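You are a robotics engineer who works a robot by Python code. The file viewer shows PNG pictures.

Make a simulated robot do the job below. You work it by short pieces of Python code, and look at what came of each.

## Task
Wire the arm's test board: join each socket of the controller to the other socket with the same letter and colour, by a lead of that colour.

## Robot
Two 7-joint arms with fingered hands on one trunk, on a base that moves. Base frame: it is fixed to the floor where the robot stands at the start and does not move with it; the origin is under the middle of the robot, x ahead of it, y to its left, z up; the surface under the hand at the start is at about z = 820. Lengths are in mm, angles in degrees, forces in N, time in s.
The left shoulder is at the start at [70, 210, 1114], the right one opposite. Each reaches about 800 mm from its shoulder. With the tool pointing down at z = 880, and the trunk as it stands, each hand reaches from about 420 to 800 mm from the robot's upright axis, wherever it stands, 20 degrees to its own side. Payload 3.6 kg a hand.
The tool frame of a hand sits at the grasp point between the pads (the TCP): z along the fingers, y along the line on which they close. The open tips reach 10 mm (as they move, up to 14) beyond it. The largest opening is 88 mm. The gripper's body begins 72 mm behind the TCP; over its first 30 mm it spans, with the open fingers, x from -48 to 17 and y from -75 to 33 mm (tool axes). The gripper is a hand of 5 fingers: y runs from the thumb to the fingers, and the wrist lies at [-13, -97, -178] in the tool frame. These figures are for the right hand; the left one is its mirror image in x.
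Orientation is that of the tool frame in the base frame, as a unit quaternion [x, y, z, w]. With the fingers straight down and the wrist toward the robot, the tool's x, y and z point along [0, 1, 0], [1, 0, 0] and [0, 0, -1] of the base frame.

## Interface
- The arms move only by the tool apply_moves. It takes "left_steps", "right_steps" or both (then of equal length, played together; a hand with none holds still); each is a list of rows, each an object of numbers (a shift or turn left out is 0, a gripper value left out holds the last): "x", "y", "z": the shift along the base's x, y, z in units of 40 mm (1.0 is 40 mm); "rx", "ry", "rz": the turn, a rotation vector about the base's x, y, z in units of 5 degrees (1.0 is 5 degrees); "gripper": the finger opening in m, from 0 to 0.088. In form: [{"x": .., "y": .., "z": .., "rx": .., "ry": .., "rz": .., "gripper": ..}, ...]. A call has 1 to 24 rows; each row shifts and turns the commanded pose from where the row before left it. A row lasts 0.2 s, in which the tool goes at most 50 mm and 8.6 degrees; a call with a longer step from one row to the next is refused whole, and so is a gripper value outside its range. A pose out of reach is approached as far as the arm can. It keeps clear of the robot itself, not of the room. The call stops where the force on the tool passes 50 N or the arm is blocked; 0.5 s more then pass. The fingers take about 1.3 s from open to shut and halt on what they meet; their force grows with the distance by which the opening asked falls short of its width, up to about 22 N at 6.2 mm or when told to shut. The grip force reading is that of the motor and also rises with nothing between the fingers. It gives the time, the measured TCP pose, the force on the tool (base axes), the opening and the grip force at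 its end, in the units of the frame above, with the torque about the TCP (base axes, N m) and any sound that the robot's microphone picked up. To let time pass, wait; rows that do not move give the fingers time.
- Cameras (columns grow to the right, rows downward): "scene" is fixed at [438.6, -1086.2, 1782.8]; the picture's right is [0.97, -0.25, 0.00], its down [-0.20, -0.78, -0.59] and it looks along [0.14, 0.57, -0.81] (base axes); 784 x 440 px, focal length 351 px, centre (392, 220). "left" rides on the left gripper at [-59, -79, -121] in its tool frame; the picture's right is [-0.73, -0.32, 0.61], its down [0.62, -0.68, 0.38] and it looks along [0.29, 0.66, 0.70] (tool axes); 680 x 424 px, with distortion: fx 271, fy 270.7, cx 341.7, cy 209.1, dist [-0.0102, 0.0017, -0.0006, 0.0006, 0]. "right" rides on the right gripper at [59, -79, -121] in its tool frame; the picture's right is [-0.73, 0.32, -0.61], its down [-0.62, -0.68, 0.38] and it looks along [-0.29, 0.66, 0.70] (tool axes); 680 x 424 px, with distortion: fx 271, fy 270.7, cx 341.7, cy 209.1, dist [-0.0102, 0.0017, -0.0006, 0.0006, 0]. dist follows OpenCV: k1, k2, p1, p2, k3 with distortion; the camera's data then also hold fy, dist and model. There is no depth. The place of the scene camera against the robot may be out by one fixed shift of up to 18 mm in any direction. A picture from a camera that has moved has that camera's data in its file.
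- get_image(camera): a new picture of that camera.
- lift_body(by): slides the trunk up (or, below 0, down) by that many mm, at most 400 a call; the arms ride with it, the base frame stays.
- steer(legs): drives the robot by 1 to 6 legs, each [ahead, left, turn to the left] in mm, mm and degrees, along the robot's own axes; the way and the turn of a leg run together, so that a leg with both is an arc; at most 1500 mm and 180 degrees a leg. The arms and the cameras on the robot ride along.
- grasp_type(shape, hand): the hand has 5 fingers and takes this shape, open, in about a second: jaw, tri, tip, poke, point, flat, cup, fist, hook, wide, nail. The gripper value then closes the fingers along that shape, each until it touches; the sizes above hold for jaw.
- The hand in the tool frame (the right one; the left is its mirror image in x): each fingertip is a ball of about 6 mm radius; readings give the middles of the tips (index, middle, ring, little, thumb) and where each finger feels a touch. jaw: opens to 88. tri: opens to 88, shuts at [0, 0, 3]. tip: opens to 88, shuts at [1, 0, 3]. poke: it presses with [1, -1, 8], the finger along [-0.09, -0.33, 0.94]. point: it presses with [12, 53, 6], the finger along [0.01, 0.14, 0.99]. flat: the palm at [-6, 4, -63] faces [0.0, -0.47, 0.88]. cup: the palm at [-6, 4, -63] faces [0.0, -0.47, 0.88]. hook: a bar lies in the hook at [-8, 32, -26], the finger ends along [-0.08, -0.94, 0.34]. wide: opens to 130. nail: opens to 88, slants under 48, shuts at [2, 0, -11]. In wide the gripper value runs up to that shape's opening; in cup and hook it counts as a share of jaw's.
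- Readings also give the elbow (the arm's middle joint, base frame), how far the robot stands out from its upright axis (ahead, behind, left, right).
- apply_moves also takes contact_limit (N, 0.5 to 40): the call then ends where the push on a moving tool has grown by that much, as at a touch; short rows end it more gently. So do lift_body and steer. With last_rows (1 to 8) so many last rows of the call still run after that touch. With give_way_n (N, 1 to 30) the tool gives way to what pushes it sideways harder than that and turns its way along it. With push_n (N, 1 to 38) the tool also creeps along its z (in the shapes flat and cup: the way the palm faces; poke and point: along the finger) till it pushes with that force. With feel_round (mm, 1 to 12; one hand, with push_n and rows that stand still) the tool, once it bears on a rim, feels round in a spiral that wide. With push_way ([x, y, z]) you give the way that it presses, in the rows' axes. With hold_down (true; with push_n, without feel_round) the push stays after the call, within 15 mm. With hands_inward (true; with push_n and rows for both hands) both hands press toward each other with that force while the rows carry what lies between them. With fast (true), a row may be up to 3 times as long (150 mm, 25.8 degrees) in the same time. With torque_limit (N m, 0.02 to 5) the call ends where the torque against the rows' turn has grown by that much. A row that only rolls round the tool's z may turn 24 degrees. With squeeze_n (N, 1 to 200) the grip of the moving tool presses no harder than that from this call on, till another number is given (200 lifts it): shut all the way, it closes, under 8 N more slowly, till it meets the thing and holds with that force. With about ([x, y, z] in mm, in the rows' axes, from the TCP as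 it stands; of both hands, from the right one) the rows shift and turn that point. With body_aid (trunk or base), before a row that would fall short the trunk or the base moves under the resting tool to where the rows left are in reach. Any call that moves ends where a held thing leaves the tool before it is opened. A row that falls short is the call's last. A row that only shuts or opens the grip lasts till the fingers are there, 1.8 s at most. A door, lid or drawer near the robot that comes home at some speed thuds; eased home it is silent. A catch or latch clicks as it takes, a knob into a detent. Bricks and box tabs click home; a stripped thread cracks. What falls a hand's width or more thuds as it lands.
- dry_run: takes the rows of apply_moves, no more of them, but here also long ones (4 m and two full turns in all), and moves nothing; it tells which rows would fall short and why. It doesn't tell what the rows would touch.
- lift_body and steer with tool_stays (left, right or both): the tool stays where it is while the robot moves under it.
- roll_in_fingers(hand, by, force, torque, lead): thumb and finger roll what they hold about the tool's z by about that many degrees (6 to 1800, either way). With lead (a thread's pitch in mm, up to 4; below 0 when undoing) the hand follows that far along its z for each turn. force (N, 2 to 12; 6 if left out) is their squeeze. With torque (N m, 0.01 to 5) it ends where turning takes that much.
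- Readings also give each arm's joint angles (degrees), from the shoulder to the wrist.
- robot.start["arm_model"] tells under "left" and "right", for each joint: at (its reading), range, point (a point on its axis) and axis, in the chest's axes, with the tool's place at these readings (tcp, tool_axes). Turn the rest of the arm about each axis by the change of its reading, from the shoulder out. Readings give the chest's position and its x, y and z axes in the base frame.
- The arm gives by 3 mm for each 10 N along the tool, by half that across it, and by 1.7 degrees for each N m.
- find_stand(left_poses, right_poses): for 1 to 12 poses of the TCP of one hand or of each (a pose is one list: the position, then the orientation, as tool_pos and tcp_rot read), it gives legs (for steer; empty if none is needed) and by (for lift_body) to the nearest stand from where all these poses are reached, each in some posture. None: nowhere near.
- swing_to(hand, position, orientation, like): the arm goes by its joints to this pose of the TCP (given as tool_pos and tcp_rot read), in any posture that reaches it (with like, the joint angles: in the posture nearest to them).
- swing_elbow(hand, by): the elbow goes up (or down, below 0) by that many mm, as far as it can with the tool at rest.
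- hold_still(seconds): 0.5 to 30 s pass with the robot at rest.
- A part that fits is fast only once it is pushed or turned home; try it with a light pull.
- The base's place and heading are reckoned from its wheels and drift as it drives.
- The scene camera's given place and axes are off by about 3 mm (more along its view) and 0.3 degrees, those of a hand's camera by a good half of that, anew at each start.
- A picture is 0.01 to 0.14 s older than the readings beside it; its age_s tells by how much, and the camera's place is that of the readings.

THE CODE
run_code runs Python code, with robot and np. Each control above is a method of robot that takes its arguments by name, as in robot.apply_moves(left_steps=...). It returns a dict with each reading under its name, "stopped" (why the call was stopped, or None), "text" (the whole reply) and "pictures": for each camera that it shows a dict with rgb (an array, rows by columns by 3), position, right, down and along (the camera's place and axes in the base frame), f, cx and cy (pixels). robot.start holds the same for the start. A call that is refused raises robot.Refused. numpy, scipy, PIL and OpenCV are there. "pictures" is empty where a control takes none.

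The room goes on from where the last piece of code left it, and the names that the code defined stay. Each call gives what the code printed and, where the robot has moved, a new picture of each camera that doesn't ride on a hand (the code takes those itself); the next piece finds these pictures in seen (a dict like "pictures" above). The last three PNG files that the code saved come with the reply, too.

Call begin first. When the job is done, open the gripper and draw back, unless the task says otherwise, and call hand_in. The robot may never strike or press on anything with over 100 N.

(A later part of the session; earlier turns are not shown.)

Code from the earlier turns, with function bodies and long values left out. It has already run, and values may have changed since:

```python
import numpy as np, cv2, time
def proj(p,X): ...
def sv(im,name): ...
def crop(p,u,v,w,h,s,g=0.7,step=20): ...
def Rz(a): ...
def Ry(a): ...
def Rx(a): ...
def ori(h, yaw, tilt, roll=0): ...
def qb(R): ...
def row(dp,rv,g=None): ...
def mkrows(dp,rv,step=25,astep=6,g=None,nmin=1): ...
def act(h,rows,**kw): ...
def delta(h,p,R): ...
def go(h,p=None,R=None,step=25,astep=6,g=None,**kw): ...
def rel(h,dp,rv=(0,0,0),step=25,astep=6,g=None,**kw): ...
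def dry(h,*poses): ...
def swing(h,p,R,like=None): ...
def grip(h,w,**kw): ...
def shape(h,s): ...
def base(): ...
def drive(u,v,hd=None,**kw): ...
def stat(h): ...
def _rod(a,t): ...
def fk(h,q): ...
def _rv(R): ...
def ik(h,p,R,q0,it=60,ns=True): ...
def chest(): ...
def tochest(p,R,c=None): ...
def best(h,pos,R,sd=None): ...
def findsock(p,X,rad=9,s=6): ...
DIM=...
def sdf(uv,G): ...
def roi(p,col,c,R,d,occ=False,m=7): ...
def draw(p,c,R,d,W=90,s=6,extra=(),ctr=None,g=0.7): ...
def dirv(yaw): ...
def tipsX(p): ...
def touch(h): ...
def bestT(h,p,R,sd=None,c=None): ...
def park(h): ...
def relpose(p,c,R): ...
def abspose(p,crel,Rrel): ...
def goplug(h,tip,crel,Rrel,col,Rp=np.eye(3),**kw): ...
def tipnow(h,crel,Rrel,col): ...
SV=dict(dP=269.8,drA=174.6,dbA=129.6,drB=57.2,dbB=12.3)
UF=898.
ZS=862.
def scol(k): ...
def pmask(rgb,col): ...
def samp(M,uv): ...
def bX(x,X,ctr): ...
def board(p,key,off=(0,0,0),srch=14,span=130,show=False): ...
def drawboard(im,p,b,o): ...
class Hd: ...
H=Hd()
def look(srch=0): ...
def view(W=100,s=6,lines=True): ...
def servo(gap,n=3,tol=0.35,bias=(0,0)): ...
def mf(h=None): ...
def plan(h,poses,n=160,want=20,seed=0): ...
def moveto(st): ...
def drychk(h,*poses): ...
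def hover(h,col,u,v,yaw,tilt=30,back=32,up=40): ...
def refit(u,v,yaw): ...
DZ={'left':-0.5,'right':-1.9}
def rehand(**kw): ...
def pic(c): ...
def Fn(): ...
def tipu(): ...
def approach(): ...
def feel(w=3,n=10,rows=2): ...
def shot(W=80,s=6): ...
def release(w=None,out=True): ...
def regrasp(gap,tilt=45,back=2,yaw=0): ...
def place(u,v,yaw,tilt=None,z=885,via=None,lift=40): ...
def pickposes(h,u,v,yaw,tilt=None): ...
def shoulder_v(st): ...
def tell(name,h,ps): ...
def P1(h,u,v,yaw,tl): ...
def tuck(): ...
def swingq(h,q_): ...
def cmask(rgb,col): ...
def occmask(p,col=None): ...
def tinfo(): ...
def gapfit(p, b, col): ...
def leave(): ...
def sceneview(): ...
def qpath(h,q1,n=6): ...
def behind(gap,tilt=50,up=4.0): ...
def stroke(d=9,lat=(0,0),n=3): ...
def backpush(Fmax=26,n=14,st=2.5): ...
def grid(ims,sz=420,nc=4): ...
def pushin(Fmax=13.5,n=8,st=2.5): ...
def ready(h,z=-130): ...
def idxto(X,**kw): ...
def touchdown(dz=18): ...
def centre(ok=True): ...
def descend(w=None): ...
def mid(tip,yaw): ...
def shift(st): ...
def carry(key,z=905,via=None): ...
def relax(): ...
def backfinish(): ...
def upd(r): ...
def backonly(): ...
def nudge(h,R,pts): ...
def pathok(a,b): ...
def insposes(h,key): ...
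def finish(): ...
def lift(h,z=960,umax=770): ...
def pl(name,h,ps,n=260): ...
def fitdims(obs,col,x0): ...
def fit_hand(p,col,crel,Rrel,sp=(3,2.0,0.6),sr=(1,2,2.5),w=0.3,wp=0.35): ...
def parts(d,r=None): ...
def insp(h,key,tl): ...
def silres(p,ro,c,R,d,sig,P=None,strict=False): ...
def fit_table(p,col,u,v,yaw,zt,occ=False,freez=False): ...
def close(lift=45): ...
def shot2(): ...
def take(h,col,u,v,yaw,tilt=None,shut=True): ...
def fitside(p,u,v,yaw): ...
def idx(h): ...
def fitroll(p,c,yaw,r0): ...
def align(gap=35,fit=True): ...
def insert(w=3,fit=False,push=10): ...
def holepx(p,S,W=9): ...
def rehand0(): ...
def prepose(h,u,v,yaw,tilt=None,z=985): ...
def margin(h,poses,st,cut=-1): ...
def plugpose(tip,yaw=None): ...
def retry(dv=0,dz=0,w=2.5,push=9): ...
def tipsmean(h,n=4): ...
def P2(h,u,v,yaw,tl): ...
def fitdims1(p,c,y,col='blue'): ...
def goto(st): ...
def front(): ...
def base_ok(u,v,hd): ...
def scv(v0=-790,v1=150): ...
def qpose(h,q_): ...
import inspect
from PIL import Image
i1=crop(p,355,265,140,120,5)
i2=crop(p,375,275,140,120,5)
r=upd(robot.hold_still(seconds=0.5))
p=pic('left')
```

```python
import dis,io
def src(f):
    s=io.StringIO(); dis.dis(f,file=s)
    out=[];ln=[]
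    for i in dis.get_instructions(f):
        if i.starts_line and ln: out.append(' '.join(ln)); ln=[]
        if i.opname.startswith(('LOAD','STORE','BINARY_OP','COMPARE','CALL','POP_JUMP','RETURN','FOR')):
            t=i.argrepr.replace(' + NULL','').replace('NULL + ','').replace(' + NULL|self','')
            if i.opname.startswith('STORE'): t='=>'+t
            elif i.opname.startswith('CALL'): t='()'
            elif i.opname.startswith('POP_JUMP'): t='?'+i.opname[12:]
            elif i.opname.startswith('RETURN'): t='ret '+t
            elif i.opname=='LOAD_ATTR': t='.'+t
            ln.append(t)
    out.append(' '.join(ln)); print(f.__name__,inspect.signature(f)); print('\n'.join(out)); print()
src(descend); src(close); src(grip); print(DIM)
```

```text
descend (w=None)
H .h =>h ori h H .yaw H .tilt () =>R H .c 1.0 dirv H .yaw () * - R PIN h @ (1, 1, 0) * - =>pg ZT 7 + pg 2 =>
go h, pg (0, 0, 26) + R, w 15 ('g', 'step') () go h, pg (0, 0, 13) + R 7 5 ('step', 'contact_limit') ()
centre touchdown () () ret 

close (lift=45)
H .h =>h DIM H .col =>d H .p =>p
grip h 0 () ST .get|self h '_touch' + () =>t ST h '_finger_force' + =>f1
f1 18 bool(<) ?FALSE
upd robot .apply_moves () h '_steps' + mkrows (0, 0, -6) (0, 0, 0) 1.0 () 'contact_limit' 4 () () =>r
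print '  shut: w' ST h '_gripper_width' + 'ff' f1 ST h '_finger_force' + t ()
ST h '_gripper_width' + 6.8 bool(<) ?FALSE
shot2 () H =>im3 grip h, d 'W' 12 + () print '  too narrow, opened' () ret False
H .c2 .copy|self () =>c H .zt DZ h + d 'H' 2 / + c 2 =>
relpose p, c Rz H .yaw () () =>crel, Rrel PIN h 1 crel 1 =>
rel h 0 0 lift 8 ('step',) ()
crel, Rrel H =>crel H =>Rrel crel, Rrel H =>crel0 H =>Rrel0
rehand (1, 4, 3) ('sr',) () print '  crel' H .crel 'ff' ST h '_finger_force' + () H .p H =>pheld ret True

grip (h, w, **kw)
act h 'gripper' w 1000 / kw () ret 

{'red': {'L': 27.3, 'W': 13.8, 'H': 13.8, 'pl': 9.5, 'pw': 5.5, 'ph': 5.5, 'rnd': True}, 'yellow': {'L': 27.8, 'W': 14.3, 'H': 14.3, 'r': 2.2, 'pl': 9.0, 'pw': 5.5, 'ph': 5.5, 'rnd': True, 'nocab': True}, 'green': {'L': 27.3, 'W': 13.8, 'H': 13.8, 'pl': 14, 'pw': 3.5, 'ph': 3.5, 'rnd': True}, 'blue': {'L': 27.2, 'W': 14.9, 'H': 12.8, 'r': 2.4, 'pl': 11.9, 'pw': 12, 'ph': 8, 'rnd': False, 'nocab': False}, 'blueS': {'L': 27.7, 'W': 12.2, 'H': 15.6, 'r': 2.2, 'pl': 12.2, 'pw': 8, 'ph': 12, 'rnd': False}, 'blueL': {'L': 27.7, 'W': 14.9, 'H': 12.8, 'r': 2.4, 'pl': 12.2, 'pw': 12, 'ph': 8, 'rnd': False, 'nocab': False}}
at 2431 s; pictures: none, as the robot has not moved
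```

```python
src(centre); src(touchdown)
print(H.c2,H.yaw,H.zt,DZ)
```

```text
centre (ok=True)
range 3 () to L5 =>i
H .o None 2 1.0 0 - =>e
ok ?FALSE np .abs|self e () .max|self () 9 bool(>) ?FALSE ret False
abs e 0 () 2.5 bool(<) ?FALSE abs e 1 () 2.5 bool(<) ?FALSE ret True
H .c2 H =>c
rel H .h Rz H .yaw2 () np .r_ e 0.85 * 0 @ (0, 0, 3) + 3 ('step',) () touchdown 9 () =>ok
ok ?FALSE np .abs|self H .o None 2 1 0 - () .max|self () 3.5 < ret 

touchdown (dz=18)
H .h =>h DIM H .col =>d
upd robot .apply_moves () h '_steps' + mkrows 0 0 dz (0, 0, 0) 1.5 () 'contact_limit' 3 () () =>r
pic h () =>p, p H =>p p 'tp' p 'tips' p 'tR' .T @ + =>T
min T (0, 2) T (4, 2) () 6.8 - =>zt
fit_table p H .col H .c 0 H .c 1 H .yaw abs zt ZT - () 3.5 bool(>) ?FALSE ZT DZ h + zt DZ h + occmask p () () =>c, y =>e
p 'tp' p 'tR' PIN h @ + =>m Rz y () c, m - @ =>o
print '  down: touch' bool r 'stopped' () 'tips z %.1f %.1f' T (0, 2) T (4, 2) % 'plug-pinch' o 'dyaw %.1f e %.2f' y H .yaw - e % ()
c, y o, zt H =>c2 H =>yaw2 H =>o H =>zt draw p, c Rz y () d 110 5 tipsX p () () H =>im2
bool r 'stopped' () ?FALSE abs zt ZT - () 3.5 < ?FALSE e H .emax < ret 

[ 521.27 -480.27  829.62] -108.33686073566825 823.2174977868457 {'left': -0.5, 'right': -1.9}
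at 2431 s; pictures: none, as the robot has not moved
```

```python
rel('left',(0,0,4),step=2); grip('left',32); grip('left',26); upd(robot.hold_still(seconds=0.6)); stat('left')
H.c=H.c2.copy()
ok=touchdown(9); stat('left'); print(ok)
sv(grid([H.im2],550),'a.png')
```

```text
left p [ 519.66 -477.51  834.6 ] yaw -108.5 tilt 38.2 F [0.64 0.57 0.4 ] w 27.9 ff 0.1 q [57.0, 45.6, -98.0, 110.4, 43.0, -19.6, 67.8] elb [ 322.02 -103.65 1082.7 ]
  down: touch True tips z 829.2 829.2 plug-pinch [-2.09 -0.06  1.74] dyaw -3.4 e 0.09
left p [ 519.62 -477.96  828.5 ] yaw -108.5 tilt 38.2 F [0.12 0.8  0.4 ] w 22.5 ff 7.3 q [56.5, 45.3, -98.0, 109.8, 42.8, -19.4, 67.6] elb [ 320.78 -102.95 1079.9 ]
True
at 2435 s; pictures: scene, a.png
```

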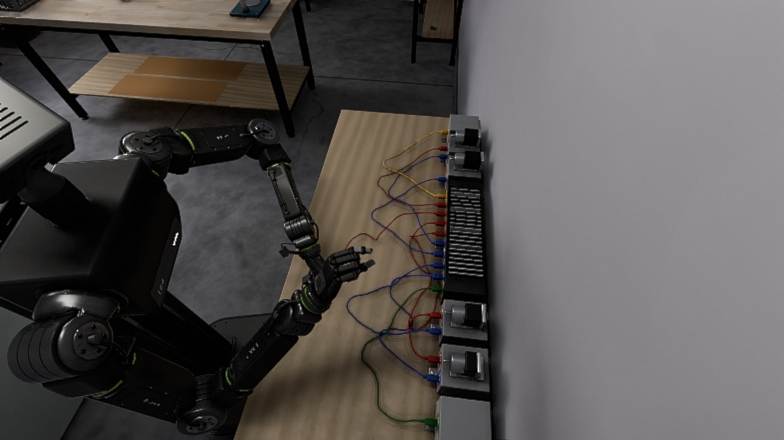

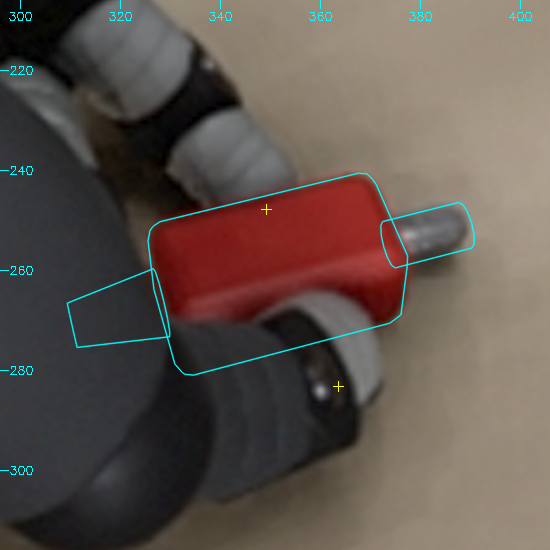

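```python
r=upd(robot.hold_still(seconds=0.6)); stat('left'); print(r['left_touch'],r['left_fingertips'])
grip('left',30)
rel('left',(0,0,70),step=10); stat('left')
r=upd(robot.grasp_type(shape='tip',hand='left')); stat('left'); print(r['left_fingertips'])
grip('left',26); r=upd(robot.hold_still(seconds=0.8)); stat('left'); print(r['left_fingertips'])
```

```text
left p [ 519.44 -477.49  828.2 ] yaw -108.5 tilt 38.2 F [-0.87 -0.24  1.8 ] w 18.2 ff 0.1 q [56.4, 45.3, -98.0, 109.7, 42.9, -19.2, 67.5] elb [ 320.78 -102.95 1079.9 ]
[None, None, None, None, [3.5, -14.4, 8.1]] [[-0.7, 14.1, 2.8], [6.9, -3.1, -42.4], [21.3, -6.1, -49.5], [29.6, -7.1, -53.6], [-0.9, -14.4, 2.8]]
left p [ 519.17 -475.98  900.1 ] yaw -108.5 tilt 38.2 F [-0.07  0.19  0.6 ] w 30.4 ff 0.0 q [63.8, 49.4, -95.9, 119.7, 49.2, -26.5, 68.4] elb [ 323.77  -89.21 1111.8 ]
left p [ 519.13 -475.89  899.9 ] yaw -108.5 tilt 38.2 F [0.95 0.05 0.3 ] w 75.9 ff 0.0 q [63.9, 49.4, -95.9, 119.6, 49.3, -26.4, 68.3] elb [ 323.77  -89.21 1111.8 ]
[[0.4, 48.2, 1.9], [7.5, -3.1, -40.5], [21.5, -6.0, -45.9], [30.2, -7.6, -51.4], [-0.3, -49.4, 0.8]]
left p [ 519.13 -475.89  899.9 ] yaw -108.5 tilt 38.2 F [-0.09 -0.04  0.6 ] w 25.1 ff 0.0 q [63.8, 49.4, -95.9, 119.6, 49.3, -26.4, 68.3] elb [ 323.77  -89.21 1111.8 ]
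[[0.1, 19.1, 1.8], [7.5, -3.1, -40.5], [21.1, -5.7, -47.4], [30.7, -7.1, -52.1], [0.2, -19.4, 3.2]]
at 2443 s; pictures: scene
```

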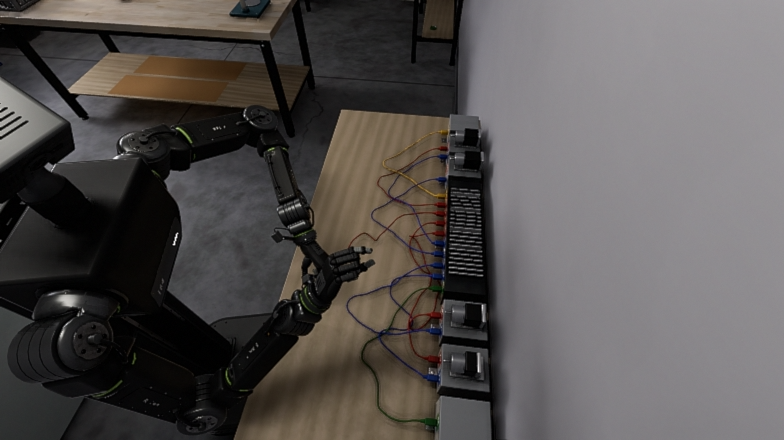

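```python
take('left','red',521,-478,-110,shut=False); stat('left')
```

```text
off left [-1.89 -0.57  3.1 ] [-0.01  0.02  0.4 ]
  plug [ 521.15 -480.48  828.9 ] yaw -113.0 e 0.06
left p [ 533.84 -447.36  866.9 ] yaw -110.4 tilt 38.0 F [ 0.54 -0.    0.5 ] w 25.1 ff 0.1 q [69.2, 49.1, -106.0, 111.3, 62.1, -15.7, 54.2] elb [ 329.33  -89.4  1129.  ]
  down: touch True tips z 828.9 827.4 plug-pinch [ 1.6   1.35 -0.33] dyaw -1.0 e 0.07
left p [ 521.08 -474.27  830.8 ] yaw -112.6 tilt 37.9 F [-0.08 -0.35  0.2 ] w 25.6 ff 0.1 q [61.7, 44.2, -103.5, 107.3, 55.3, -15.6, 55.8] elb [ 335.08 -105.19 1096.3 ]
at 2450 s; pictures: scene, a.png
```

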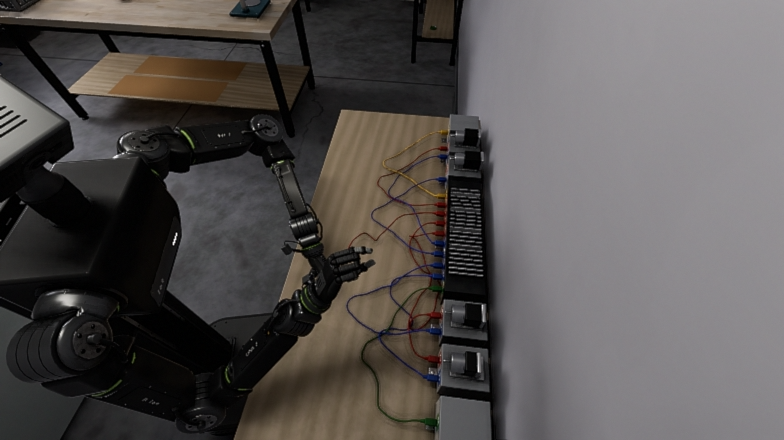

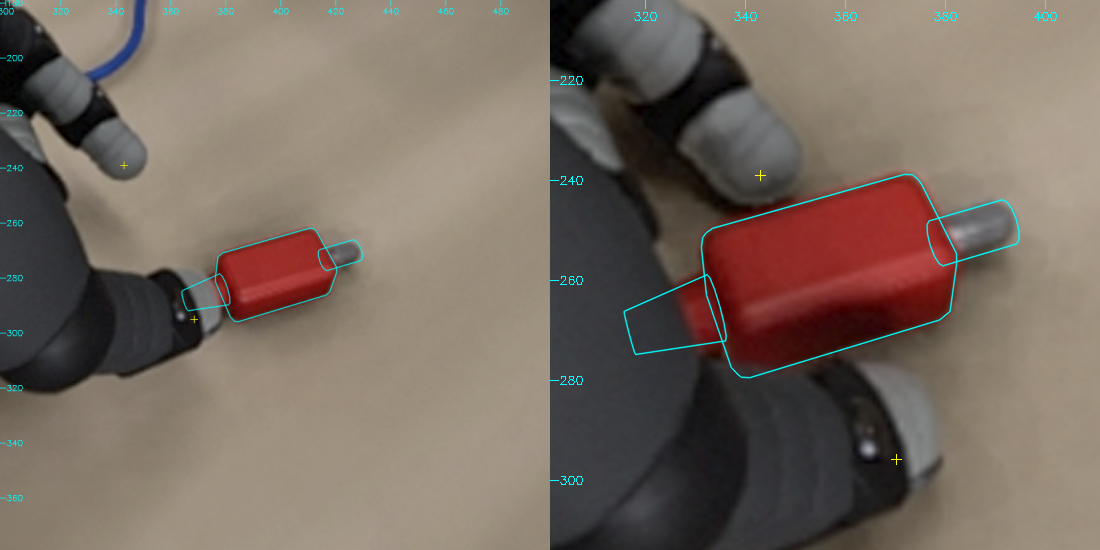

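```python
ok=close(); H.pk=[H.im2,H.im3]; print(ok); stat('left')
sv(grid(H.pk,550),'a.png')
```

```text
shut: w 7.2 ff 9.8 18.6 [[-0.2, 8.8, 3.8], None, None, None, [0.3, -7.4, 3.6]]
  in-hand change [-0.46  0.97  0.03 -0.01  2.18 -0.87] w 6.4
  crel [-0.74  3.77  4.96] ff 9.6
True
left p [ 518.71 -474.55  873.4 ] yaw -113.0 tilt 37.9 F [-0.63  0.51  0.8 ] w 6.4 ff 9.6 q [66.4, 47.1, -102.2, 113.8, 58.5, -20.0, 56.6] elb [ 332.47  -95.79 1116.4 ]
at 2455 s; pictures: scene, a.png
```

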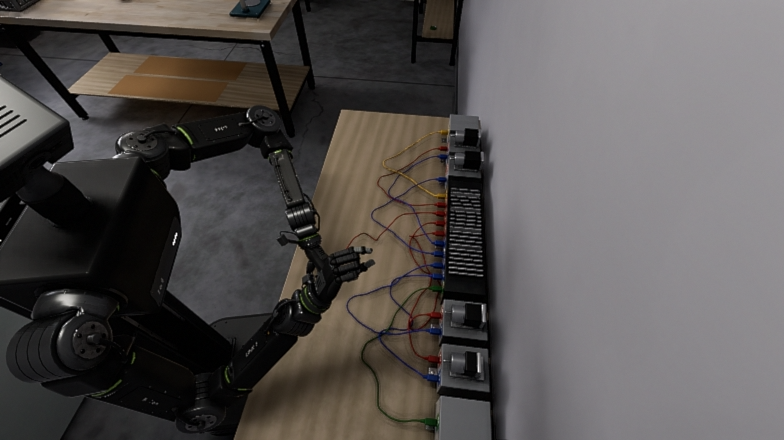

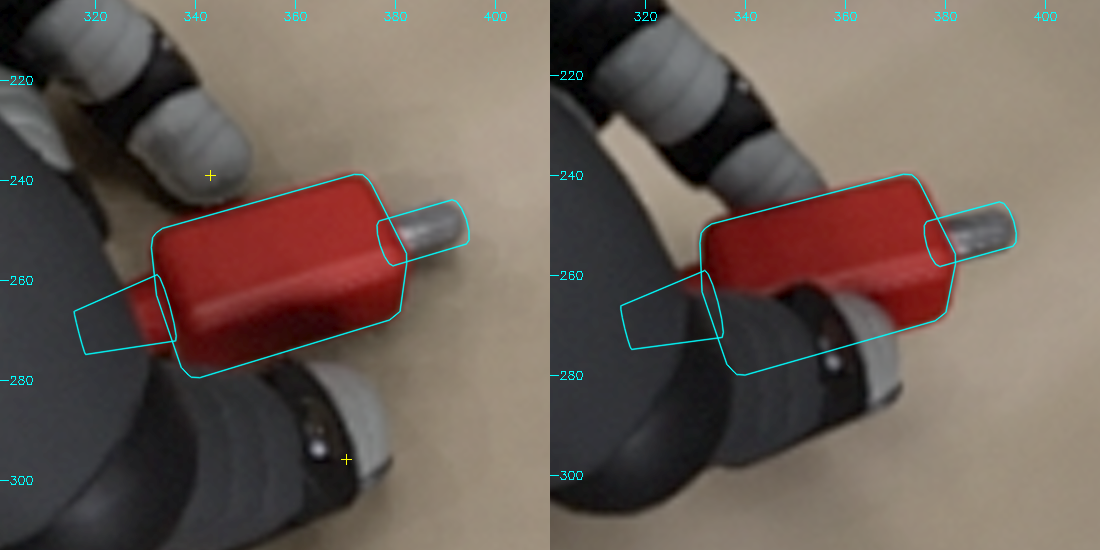

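```python
src(mid); src(carry); src(front)
print(base())
for st_ in [base(),(180,-520,3),(220,-500,-3)]:
    print(np.round(st_),[round(float(margin('left',[P1('left',u,v,y,t)],st_)[0])) if isinstance(P1('left',u,v,y,t),tuple) else None for u,v,y,t in [(580,-400,-95,38),(620,-330,-75,35),(660,-250,-55,33),(700,-150,-35,30),(740,-50,-15,28),(790,15,0,25)]])
```

```text
mid (tip, yaw)
plugpose tip, yaw () =>w
drychk H .h w () ?TRUE ret False
go H .h w () 15 5 6 ('step', 'astep', 'contact_limit') () =>r, r 'stopped' ret 

carry (key, z=905, via=None)
key H =>key H .h =>h pose h () =>p0, R0 np .r_ H .off None 2 0 =>o
np .r_ p0 None 2 max z, p0 2 () R0 via ?TRUE t y to L3 =>t, y plugpose t, y () =>y =>t + plugpose o 838 SV key z + 0 () plugpose o 850 SV key 872 + 0 () + =>way
drychk h way () () ?TRUE ret False
way to L7 =>w
go h w () 15 5 6 ('step', 'astep', 'contact_limit') () =>r
r 'stopped' ?TRUE stat h () ret False
np .r_ H .off None 2 DZ h 1 - H =>off stat h () look 16 () ret True
=>y =>t

front ()
rehand (2, 1.5, 0.4) (1.5, 8, 1.0) ('sp', 'sr') () look () sv grid H .pk H .im3 crop H .p H .h 'right' bool(==) ?FALSE 300 383 250 340 340 2 () 0 + () 'b.png' () ret None

(np.float64(129.713167929041), np.float64(-551.0632849916717), np.float64(9.399999999999999))
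[ 130. -551.    9.] [None, None, None, None, None, None]
[ 180 -520    3] [None, None, None, None, None, None]
[ 220 -500   -3] [None, None, None, None, None, None]
at 2455 s; pictures: none, as the robot has not moved
```

```python
print(P1('left',580,-400,-95,38), plugpose((580,-400,900),-95))
wp=[((580,-420,900),-100),((620,-350,900),-80),((660,-270,900),-60),((700,-170,905),-40),((760,-60,905),-20),((833,15,905),0),((880,15,860),0)]
for st_ in [base(),(180,-520,3),(200,-500,0),(220,-500,-3),(220,-540,0)]:
    print(np.round(st_),[round(float(margin('left',[plugpose(t,y)],st_)[0])) for t,y in wp])
```

```text
[(array([ 580., -400.,  845.]), array([[ 0.07,  1.  , -0.05],
       [ 0.79, -0.09, -0.61],
       [-0.62,  0.  , -0.79]]))] (array([ 578.53, -372.92,  903.32]), array([[ 0.05,  1.  , -0.05],
       [ 0.76, -0.07, -0.64],
       [-0.65, -0.  , -0.76]]))
[ 130. -551.    9.] [35, 34, 38, 40, 35, -1, -1]
[ 180 -520    3] [19, 18, 21, 28, 29, 21, 8]
[ 200 -500    0] [13, 12, 14, 21, 27, 17, 25]
[ 220 -500   -3] [-1, -1, 10, 16, 19, 16, 23]
[ 220 -540    0] [11, 11, 14, 22, 26, 22, 30]
at 2455 s; pictures: none, as the robot has not moved
```

```python
rel('left',(10,15,22),step=10,contact_limit=6)
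for t,y in [((580,-420,900),-100),((620,-350,900),-80),((655,-290,900),-60)]:
    print(mid(t,y)); stat('left')
rehand(sp=(2,1.5,0.4),sr=(1.5,8,1.0))
sv(grid([H.im3,crop(H.p,340,212,680,424,1)[0]],550),'a.png')
```

```text
True
left p [ 580.98 -391.72  901.2 ] yaw -98.8 tilt 40.3 F [-0.41  0.49 -0.8 ] w 6.4 ff 9.8 q [72.1, 55.0, -102.5, 109.0, 70.1, -16.1, 54.7] elb [ 309.35  -69.95 1148.5 ]
True
left p [ 610.39 -326.17  904.4 ] yaw -78.7 tilt 40.3 F [-0.72 -0.07 -0.3 ] w 6.4 ff 9.5 q [57.4, 60.9, -84.3, 109.8, 43.2, -24.3, 84.1] elb [ 267.41  -58.03 1125.3 ]
True
left p [ 638.31 -267.76  903.1 ] yaw -58.6 tilt 40.2 F [-0.09  0.5   0.1 ] w 6.4 ff 9.8 q [48.5, 61.1, -73.1, 109.2, 24.3, -36.4, 108.0] elb [ 251.99  -59.24 1107.8 ]
  in-hand change [ 0.09  0.15  0.01  0.01  1.01 -0.01] w 6.4
at 2467 s; pictures: scene, a.png
```

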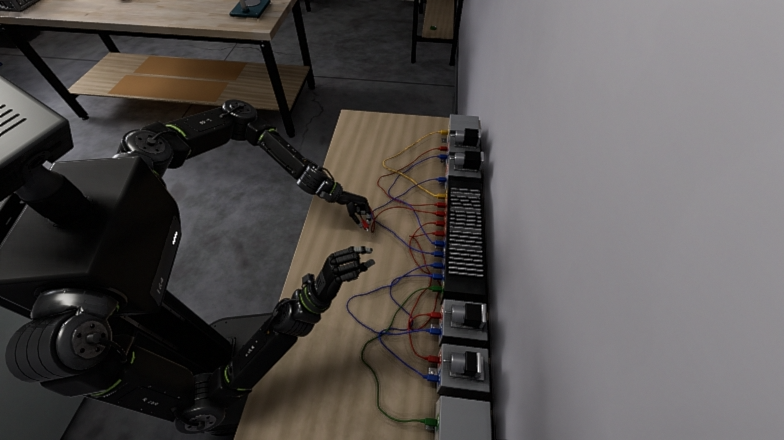

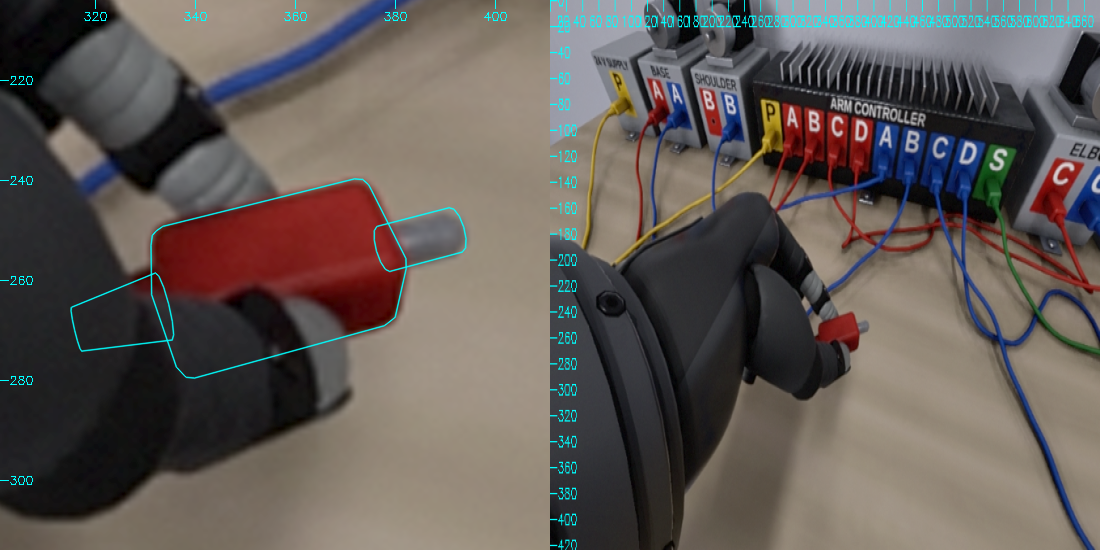

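```python
goto((215,-525,-1)); print(base()); stat('left'); stat('right')
for t,y in [((690,-200,905),-42),((730,-110,905),-25)]:
    print(mid(t,y)); stat('left')
p=pic('left'); Image.fromarray(p['rgb']).resize((1020,636),Image.LANCZOS).save('a.png')
sv(scv(-500,330),'b.png')
```

```text
base [ 214.2 -524.5   -1.3]
left p [ 638.75 -267.8   902.8 ] yaw -58.5 tilt 39.6 F [0.69 0.16 0.  ] w 6.4 ff 9.9 q [25.4, 84.5, -66.3, 132.7, -4.0, -41.5, 139.7] elb [ 327.87  -14.14 1172.9 ]
(np.float64(214.244250435748), np.float64(-524.4876177329876), np.float64(-1.3000000000000007))
left p [ 638.75 -267.8   902.8 ] yaw -58.5 tilt 39.6 F [0.69 0.16 0.  ] w 6.4 ff 9.9 q [25.4, 84.5, -66.3, 132.7, -4.0, -41.5, 139.7] elb [ 327.87  -14.14 1172.9 ]
right p [ 769.9  -616.16 1174.5 ] yaw 102.8 tilt -8.1 F [0.04 0.45 0.1 ] w 25.5 ff 0.0 q [13.5, 10.9, -19.5, 118.1, -90.5, -6.4, 93.8] elb [ 369.85 -788.62  926.5 ]
True
left p [ 669.37 -185.88  909.9 ] yaw -40.8 tilt 41.2 F [-0.06 -0.13  0.2 ] w 6.4 ff 10.2 q [25.0, 87.9, -63.7, 127.2, -2.2, -46.2, 151.6] elb [ 319.27  -10.85 1185.9 ]
True
left p [ 703.5 -101.4  906.5] yaw -23.5 tilt 41.1 F [0.19 0.61 0.1 ] w 6.4 ff 10.3 q [26.7, 85.8, -60.6, 116.6, 6.4, -51.0, 154.0] elb [ 324.13  -12.28 1180.1 ]
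at 2480 s; pictures: scene, a.png, b.png
```

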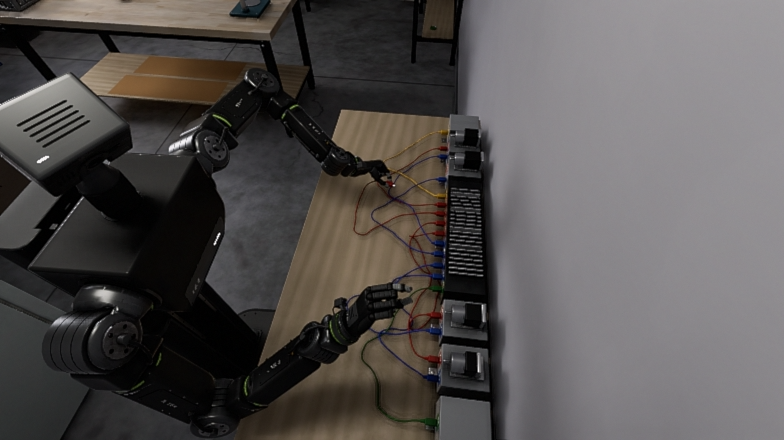

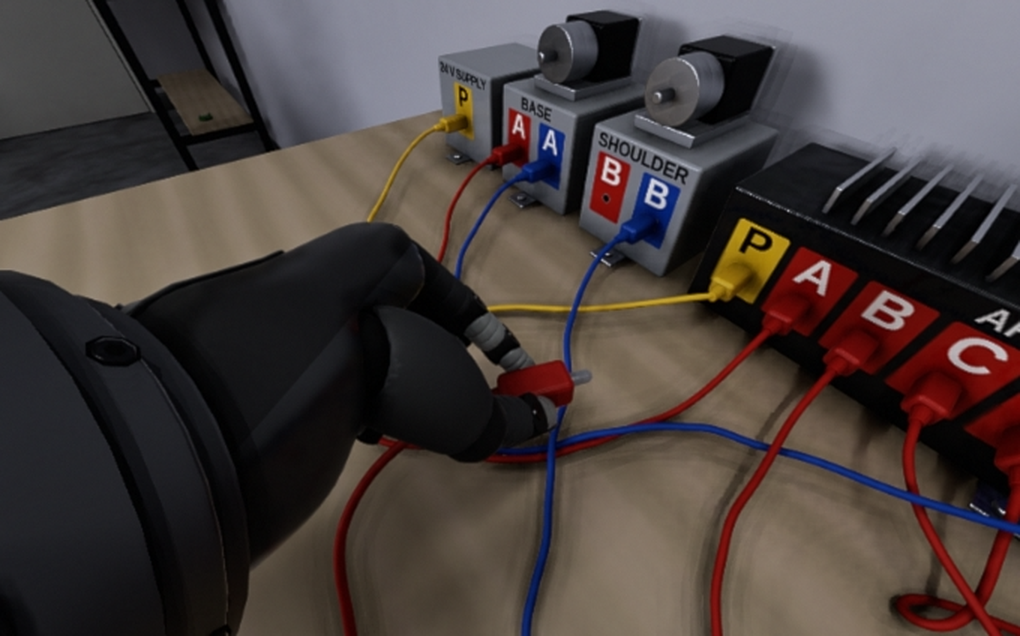

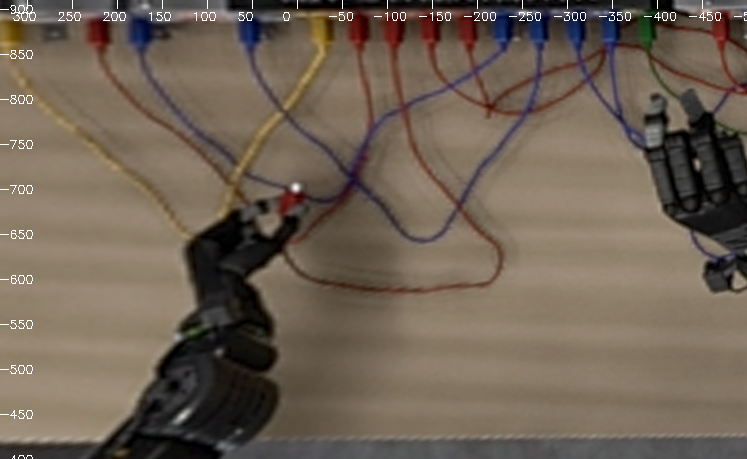

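```python
ok=carry('drB',905,via=[((790,-30,905),-10)]); print(ok)
if ok: front()
```

```text
left p [813.96  12.77 874.9 ] yaw 1.3 tilt 40.6 F [-0.37  0.39 -0.6 ] w 6.4 ff 10.2 q [40.5, 61.4, -56.8, 75.3, 15.8, -57.0, 141.8] elb [ 411.82  -62.55 1097.2 ]
  look: tip-socket [-66.92   3.43  12.1 ] ang [-0.44  0.45  1.55] S [908.55  11.27 857.92] n 63 rms 0.37
True
  in-hand change [ 0.06  0.16  0.02 -0.03 -1.07  0.  ] w 6.4
  look: tip-socket [-66.9    3.57  12.61] ang [-0.47 -0.63  1.5 ] S [908.59  11.3  857.86] n 63 rms 0.37
at 2490 s; pictures: scene, b.png
```

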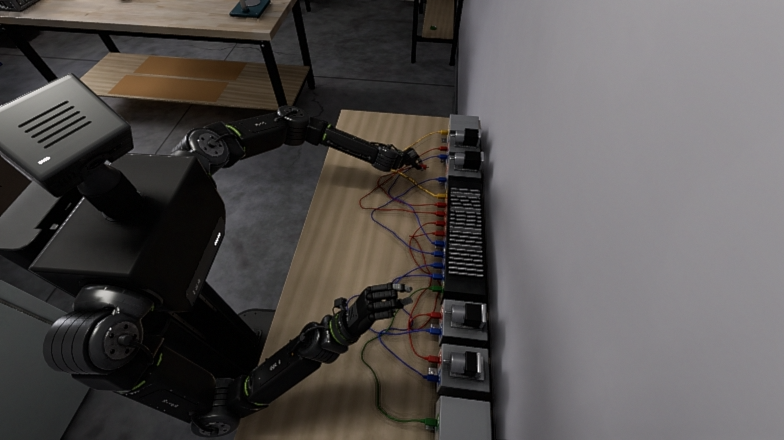

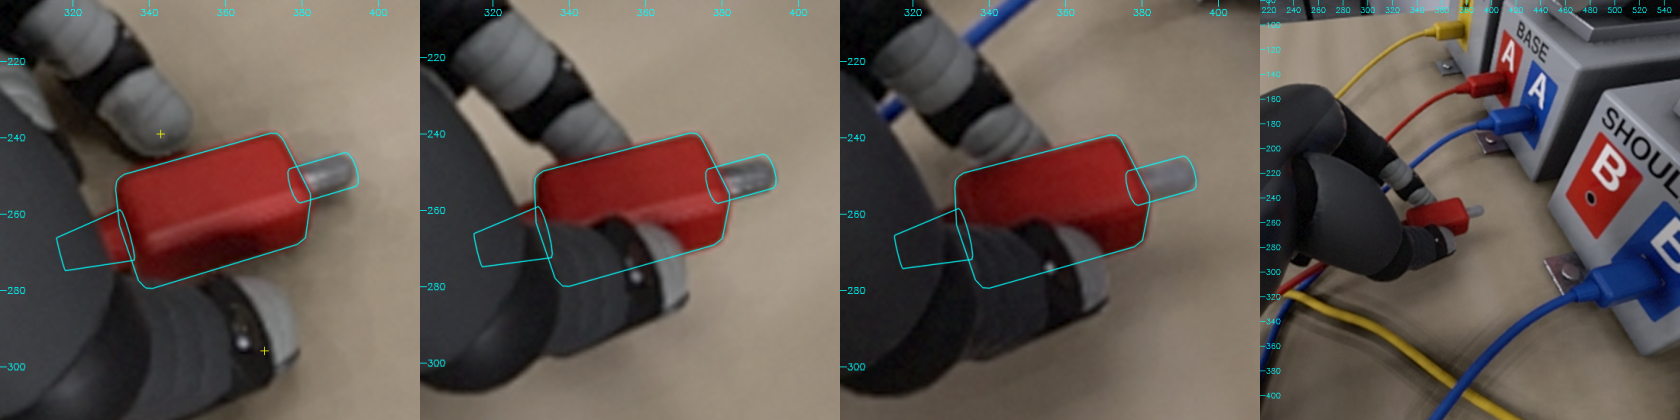

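```python
insert(w=3.5,push=9)
```

```text
look: tip-socket [-29.25  -2.86   0.2 ] ang [-0.03 -0.33  0.26] S [907.68  12.29 858.74] n 56 rms 0.37
  approach: S [array([907.68,  12.29, 858.74])] to go [12.35 -0.15  0.23]
  touch True tip-S [-0.65  0.98 -0.63] F [-2.1   0.91  0.27] ff 14.5 None
  feel: 16.9s None went [array([ 5.16, -0.56,  3.8 ])] tip-S [ 4.85 -1.61  4.34] F [-6.48  0.59 -0.43] ff 22.4 None
at 2513 s; pictures: scene, a.png
```

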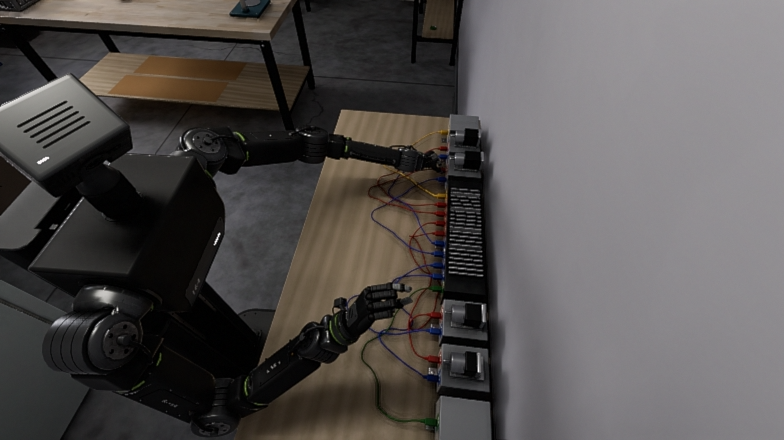

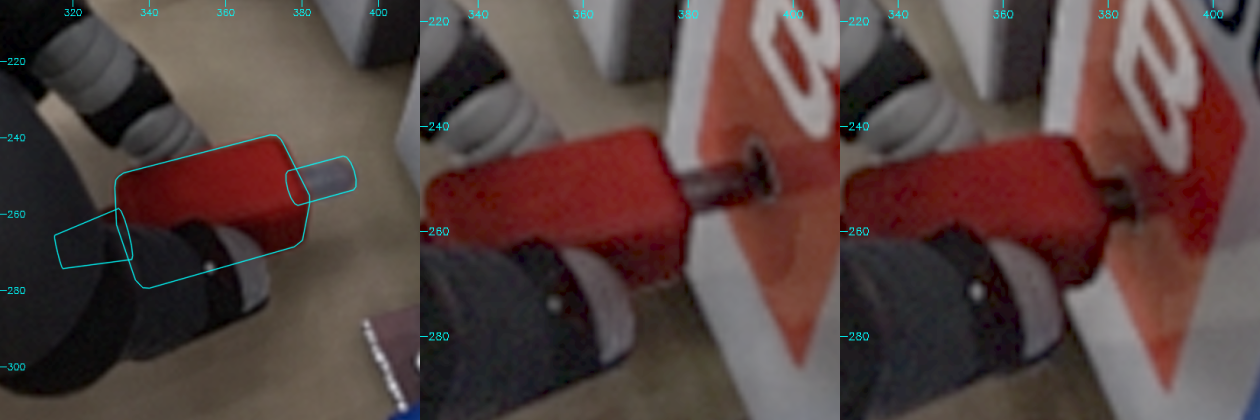

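```python
H.ims=[]; finish(); sv(grid(H.ims),'a.png')
```

```text
[4.9 0.2 4.2] F [-7.9  0.4  0.3] skew 1.4  
    [6.5 0.8 3.3] F [-11.    1.1   0.2] skew 3.2  
    [6.9 1.5 3.9] F [-13.8  -1.   -0.2] skew 3.8  
  eased F [ 1.33 -0.43 -0.73] tip-S [ 5.48 -2.06  4.09]
  released: gap 3.75
  tips [-0.7  5.6  2.4] [ 0.  -7.8  2.1] 0.1 tilt 50
  behind: off by [ 0.04 -0.48  1.19] n 51
    [4.2 2.4 0.2] F [-0.7  0.6  0.4] skew 1.7  
    [ 7.4  2.1 -0.9] F [-2.4  0.4  0.5] skew 1.7  
    [ 8.4  2.8 -0.9] F [-5.   0.6 -0.2] skew 3.1  
    [ 7.9  5.5 -0.8] F [-7.7  1.3  0.8] skew 3.3  snap
    [10.6  3.6  0.7] F [-9.8 -0.   0.8] skew 2.9  
    [10.9  4.1  0.8] F [-16.3  -0.1   1.6] skew 2.4  
  gap 2.5
  RESULT drB snap snap gap 2.5
at 2543 s; pictures: scene, a.png
```

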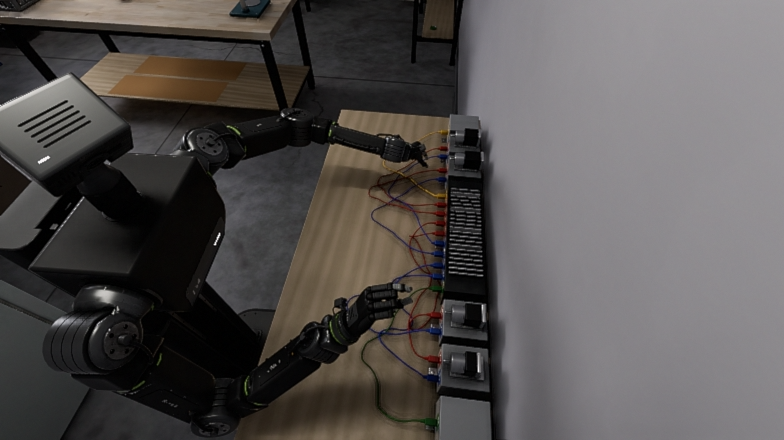

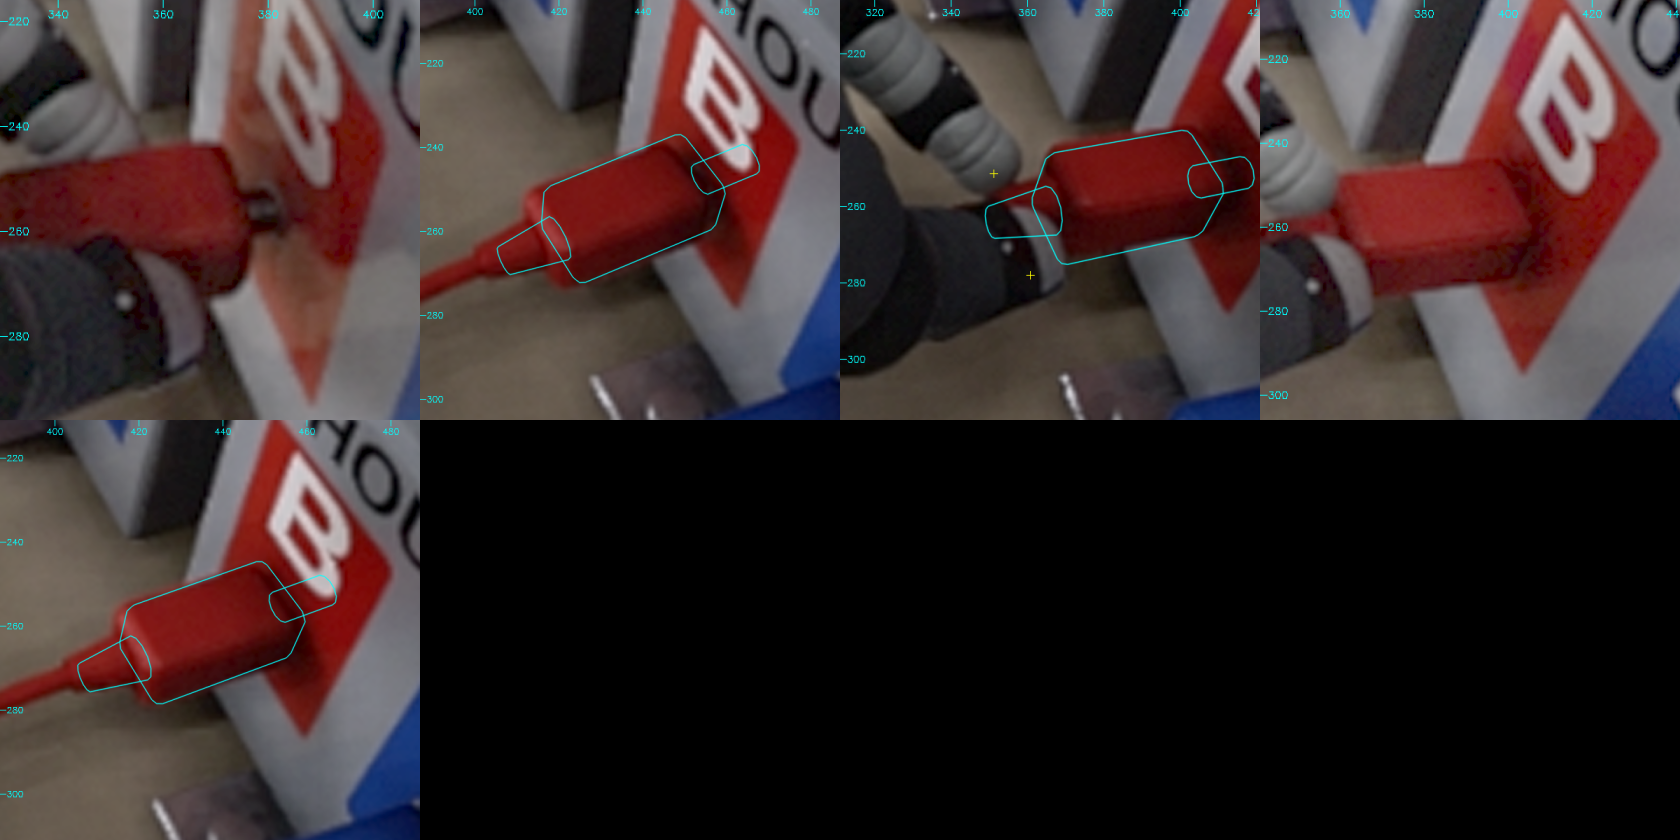

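```python
stat('left'); print(H.off)
src(board); src(gapfit); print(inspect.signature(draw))
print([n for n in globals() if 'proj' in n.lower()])
for tl in (5,10,15,20,25):
    print(tl,[round(float(margin('left',[(np.array([908-3-(59*np.cos(np.radians(tl))-121*np.sin(np.radians(tl))),v,925.]),ori('left',0,tl))],base())[0])) for v in (150,80,12,-60,-130,-200,-300)])
```

```text
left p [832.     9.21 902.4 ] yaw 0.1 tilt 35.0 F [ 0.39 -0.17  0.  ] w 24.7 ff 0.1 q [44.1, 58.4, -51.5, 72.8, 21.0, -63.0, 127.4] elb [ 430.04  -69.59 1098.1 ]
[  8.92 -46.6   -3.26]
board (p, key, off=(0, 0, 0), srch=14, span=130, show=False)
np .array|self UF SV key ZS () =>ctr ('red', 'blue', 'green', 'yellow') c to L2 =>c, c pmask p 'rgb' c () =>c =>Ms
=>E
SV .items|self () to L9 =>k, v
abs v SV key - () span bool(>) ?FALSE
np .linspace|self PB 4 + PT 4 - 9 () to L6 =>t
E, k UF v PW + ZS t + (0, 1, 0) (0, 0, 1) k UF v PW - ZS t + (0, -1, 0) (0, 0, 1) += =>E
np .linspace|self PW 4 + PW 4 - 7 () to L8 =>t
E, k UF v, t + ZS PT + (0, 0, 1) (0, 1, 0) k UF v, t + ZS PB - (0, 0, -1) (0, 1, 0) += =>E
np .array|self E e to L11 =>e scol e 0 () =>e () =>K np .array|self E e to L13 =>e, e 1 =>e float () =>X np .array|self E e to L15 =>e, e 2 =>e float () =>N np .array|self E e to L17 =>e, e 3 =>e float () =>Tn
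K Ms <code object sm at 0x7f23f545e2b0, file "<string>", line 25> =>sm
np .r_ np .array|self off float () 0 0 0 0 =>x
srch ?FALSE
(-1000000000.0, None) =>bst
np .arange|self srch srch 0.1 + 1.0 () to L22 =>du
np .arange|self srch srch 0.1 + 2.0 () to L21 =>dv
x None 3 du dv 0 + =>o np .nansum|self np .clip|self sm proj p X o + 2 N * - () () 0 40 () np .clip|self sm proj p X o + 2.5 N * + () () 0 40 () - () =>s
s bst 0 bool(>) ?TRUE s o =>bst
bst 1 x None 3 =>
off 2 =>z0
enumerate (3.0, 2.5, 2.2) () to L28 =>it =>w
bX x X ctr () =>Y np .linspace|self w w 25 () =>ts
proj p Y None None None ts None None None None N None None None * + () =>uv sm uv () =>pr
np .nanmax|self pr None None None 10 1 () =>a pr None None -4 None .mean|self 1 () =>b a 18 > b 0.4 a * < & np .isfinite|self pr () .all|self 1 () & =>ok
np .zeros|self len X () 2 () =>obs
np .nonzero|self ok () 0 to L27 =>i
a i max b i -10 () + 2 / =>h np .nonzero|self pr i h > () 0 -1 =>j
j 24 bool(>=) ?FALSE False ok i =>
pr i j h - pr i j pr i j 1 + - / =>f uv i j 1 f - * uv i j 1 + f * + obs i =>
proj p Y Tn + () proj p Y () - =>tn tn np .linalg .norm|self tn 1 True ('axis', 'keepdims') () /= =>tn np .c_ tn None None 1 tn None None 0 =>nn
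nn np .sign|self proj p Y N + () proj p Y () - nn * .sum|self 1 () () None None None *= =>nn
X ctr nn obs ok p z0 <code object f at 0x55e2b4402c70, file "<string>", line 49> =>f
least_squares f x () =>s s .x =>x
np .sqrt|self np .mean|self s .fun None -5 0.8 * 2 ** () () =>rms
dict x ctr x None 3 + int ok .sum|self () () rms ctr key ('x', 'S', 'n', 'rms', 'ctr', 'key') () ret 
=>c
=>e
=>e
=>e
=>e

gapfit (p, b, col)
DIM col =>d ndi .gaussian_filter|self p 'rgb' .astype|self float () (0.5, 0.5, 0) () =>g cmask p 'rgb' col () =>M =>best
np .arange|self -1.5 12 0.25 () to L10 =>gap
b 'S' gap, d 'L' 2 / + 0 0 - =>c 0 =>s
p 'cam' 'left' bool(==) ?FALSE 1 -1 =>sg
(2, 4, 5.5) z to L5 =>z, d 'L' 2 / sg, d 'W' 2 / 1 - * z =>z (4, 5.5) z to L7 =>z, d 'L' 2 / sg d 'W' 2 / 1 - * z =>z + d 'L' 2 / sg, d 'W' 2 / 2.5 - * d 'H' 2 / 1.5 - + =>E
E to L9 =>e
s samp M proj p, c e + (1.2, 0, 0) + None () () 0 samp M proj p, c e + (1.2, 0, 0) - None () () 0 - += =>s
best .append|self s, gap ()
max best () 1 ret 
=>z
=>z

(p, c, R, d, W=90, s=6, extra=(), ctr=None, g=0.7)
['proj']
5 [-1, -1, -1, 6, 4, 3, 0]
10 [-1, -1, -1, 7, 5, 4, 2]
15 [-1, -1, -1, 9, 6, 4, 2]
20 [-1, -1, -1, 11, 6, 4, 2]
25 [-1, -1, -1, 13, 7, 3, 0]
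at 2543 s; pictures: none, as the robot has not moved
```

```python
def gpose(h,v,tl=18,du=-14,z=903,yaw=0):
    R=ori(h,yaw,tl); c=np.array([-59,-79,-121.]) if h=='left' else np.array([59,-79,-121.])
    o=R@c
    return (np.array([UF+H.off[0]+du-o[0],v,z]),R)
for v in (90,50,12,-60,-130,-200):
    w=gpose('left',v); print(v,np.round(w[0]),drychk('left',w))
for st_ in [(214,-525,-1),(214,-450,-1),(214,-400,5),(214,-450,10),(214,-350,0),(214,-450,-10)]:
    print(st_,[round(float(margin('left',[gpose('left',v)],st_)[0])) for v in (300,220,150,80,12,-60,-130,-200,-300)])
```

```text
DRY: left hand would fall short: row 1 (row 1: the arm is stretched; short by 17.0 mm and 3.0 degrees; no clear posture reaches the last pose from here; it does with the base 100.0 mm ahead and 0.0 to the left; with body_aid the robot looks for a place from which the rows are in reach)
90 [874.  90. 903.] False
50 [874.  50. 903.] True
12 [874.  12. 903.] True
-60 [874. -60. 903.] True
-130 [ 874. -130.  903.] True
-200 [ 874. -200.  903.] True
(214, -525, -1) [-1, -1, -1, -1, -1, 11, 6, 4, 2]
(214, -450, -1) [-1, -1, -1, -1, 10, 6, 4, 2, 3]
(214, -400, 5) [-1, -1, -1, -1, 8, 5, 2, 0, -1]
(214, -450, 10) [-1, -1, -1, -1, -1, -1, -1, -1, -1]
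(214, -350, 0) [-1, -1, 8, 8, 5, 3, 2, 3, -1]
(214, -450, -10) [-1, -1, -1, 17, 9, 4, 2, 2, 1]
at 2543 s; pictures: scene
```

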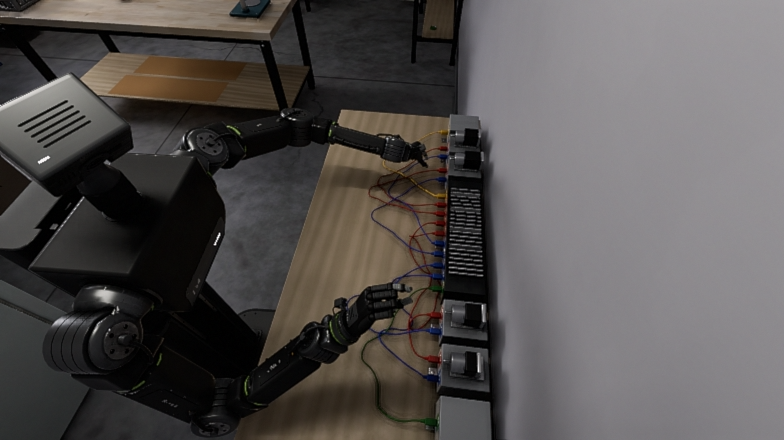

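```python
def gshot(h,keys,s=12,W=26):
    p=pic(h); ims=[]
    for k in keys:
        S=np.array([UF,SV[k],ZS])+H.off
        uv=proj(p,(S+[-8,0,0])[None])[0]
        if 20<uv[0]<660 and 20<uv[1]<404:
            im=np.ascontiguousarray(crop(p,int(uv[0]),int(uv[1]),2*W,2*W,s,g=0.55,step=1000)[0]); cv2.putText(im,k,(8,40),0,1.3,(255,255,0),2); ims.append(im)
    return p,ims
w=gpose('left',30,z=908)
r=go('left',np.r_[850,20,915],ori('left',0,25),step=10,astep=4,contact_limit=4); print(r['stopped'])
r=go('left',*w,step=10,astep=4,contact_limit=4); print(r['stopped']); stat('left')
p,ims=gshot('left',['dbA','drB','dbB','cP','crA','crB'])
Image.fromarray(p['rgb']).resize((1360,848),Image.LANCZOS).save('b.png'); sv(grid(ims),'a.png')
```

```text
None
  off left [-0.58 -2.42  2.8 ] [ 0.11 -0.17  0.21]
None
left p [874.78  32.42 905.2 ] yaw -0.2 tilt 17.8 F [ 0.11  0.26 -0.2 ] w 24.7 ff 0.1 q [65.6, 37.6, -54.0, 28.4, 26.1, -61.9, 95.3] elb [ 533.61 -156.27 1123.7 ]
at 2547 s; pictures: scene, b.png, a.png
```

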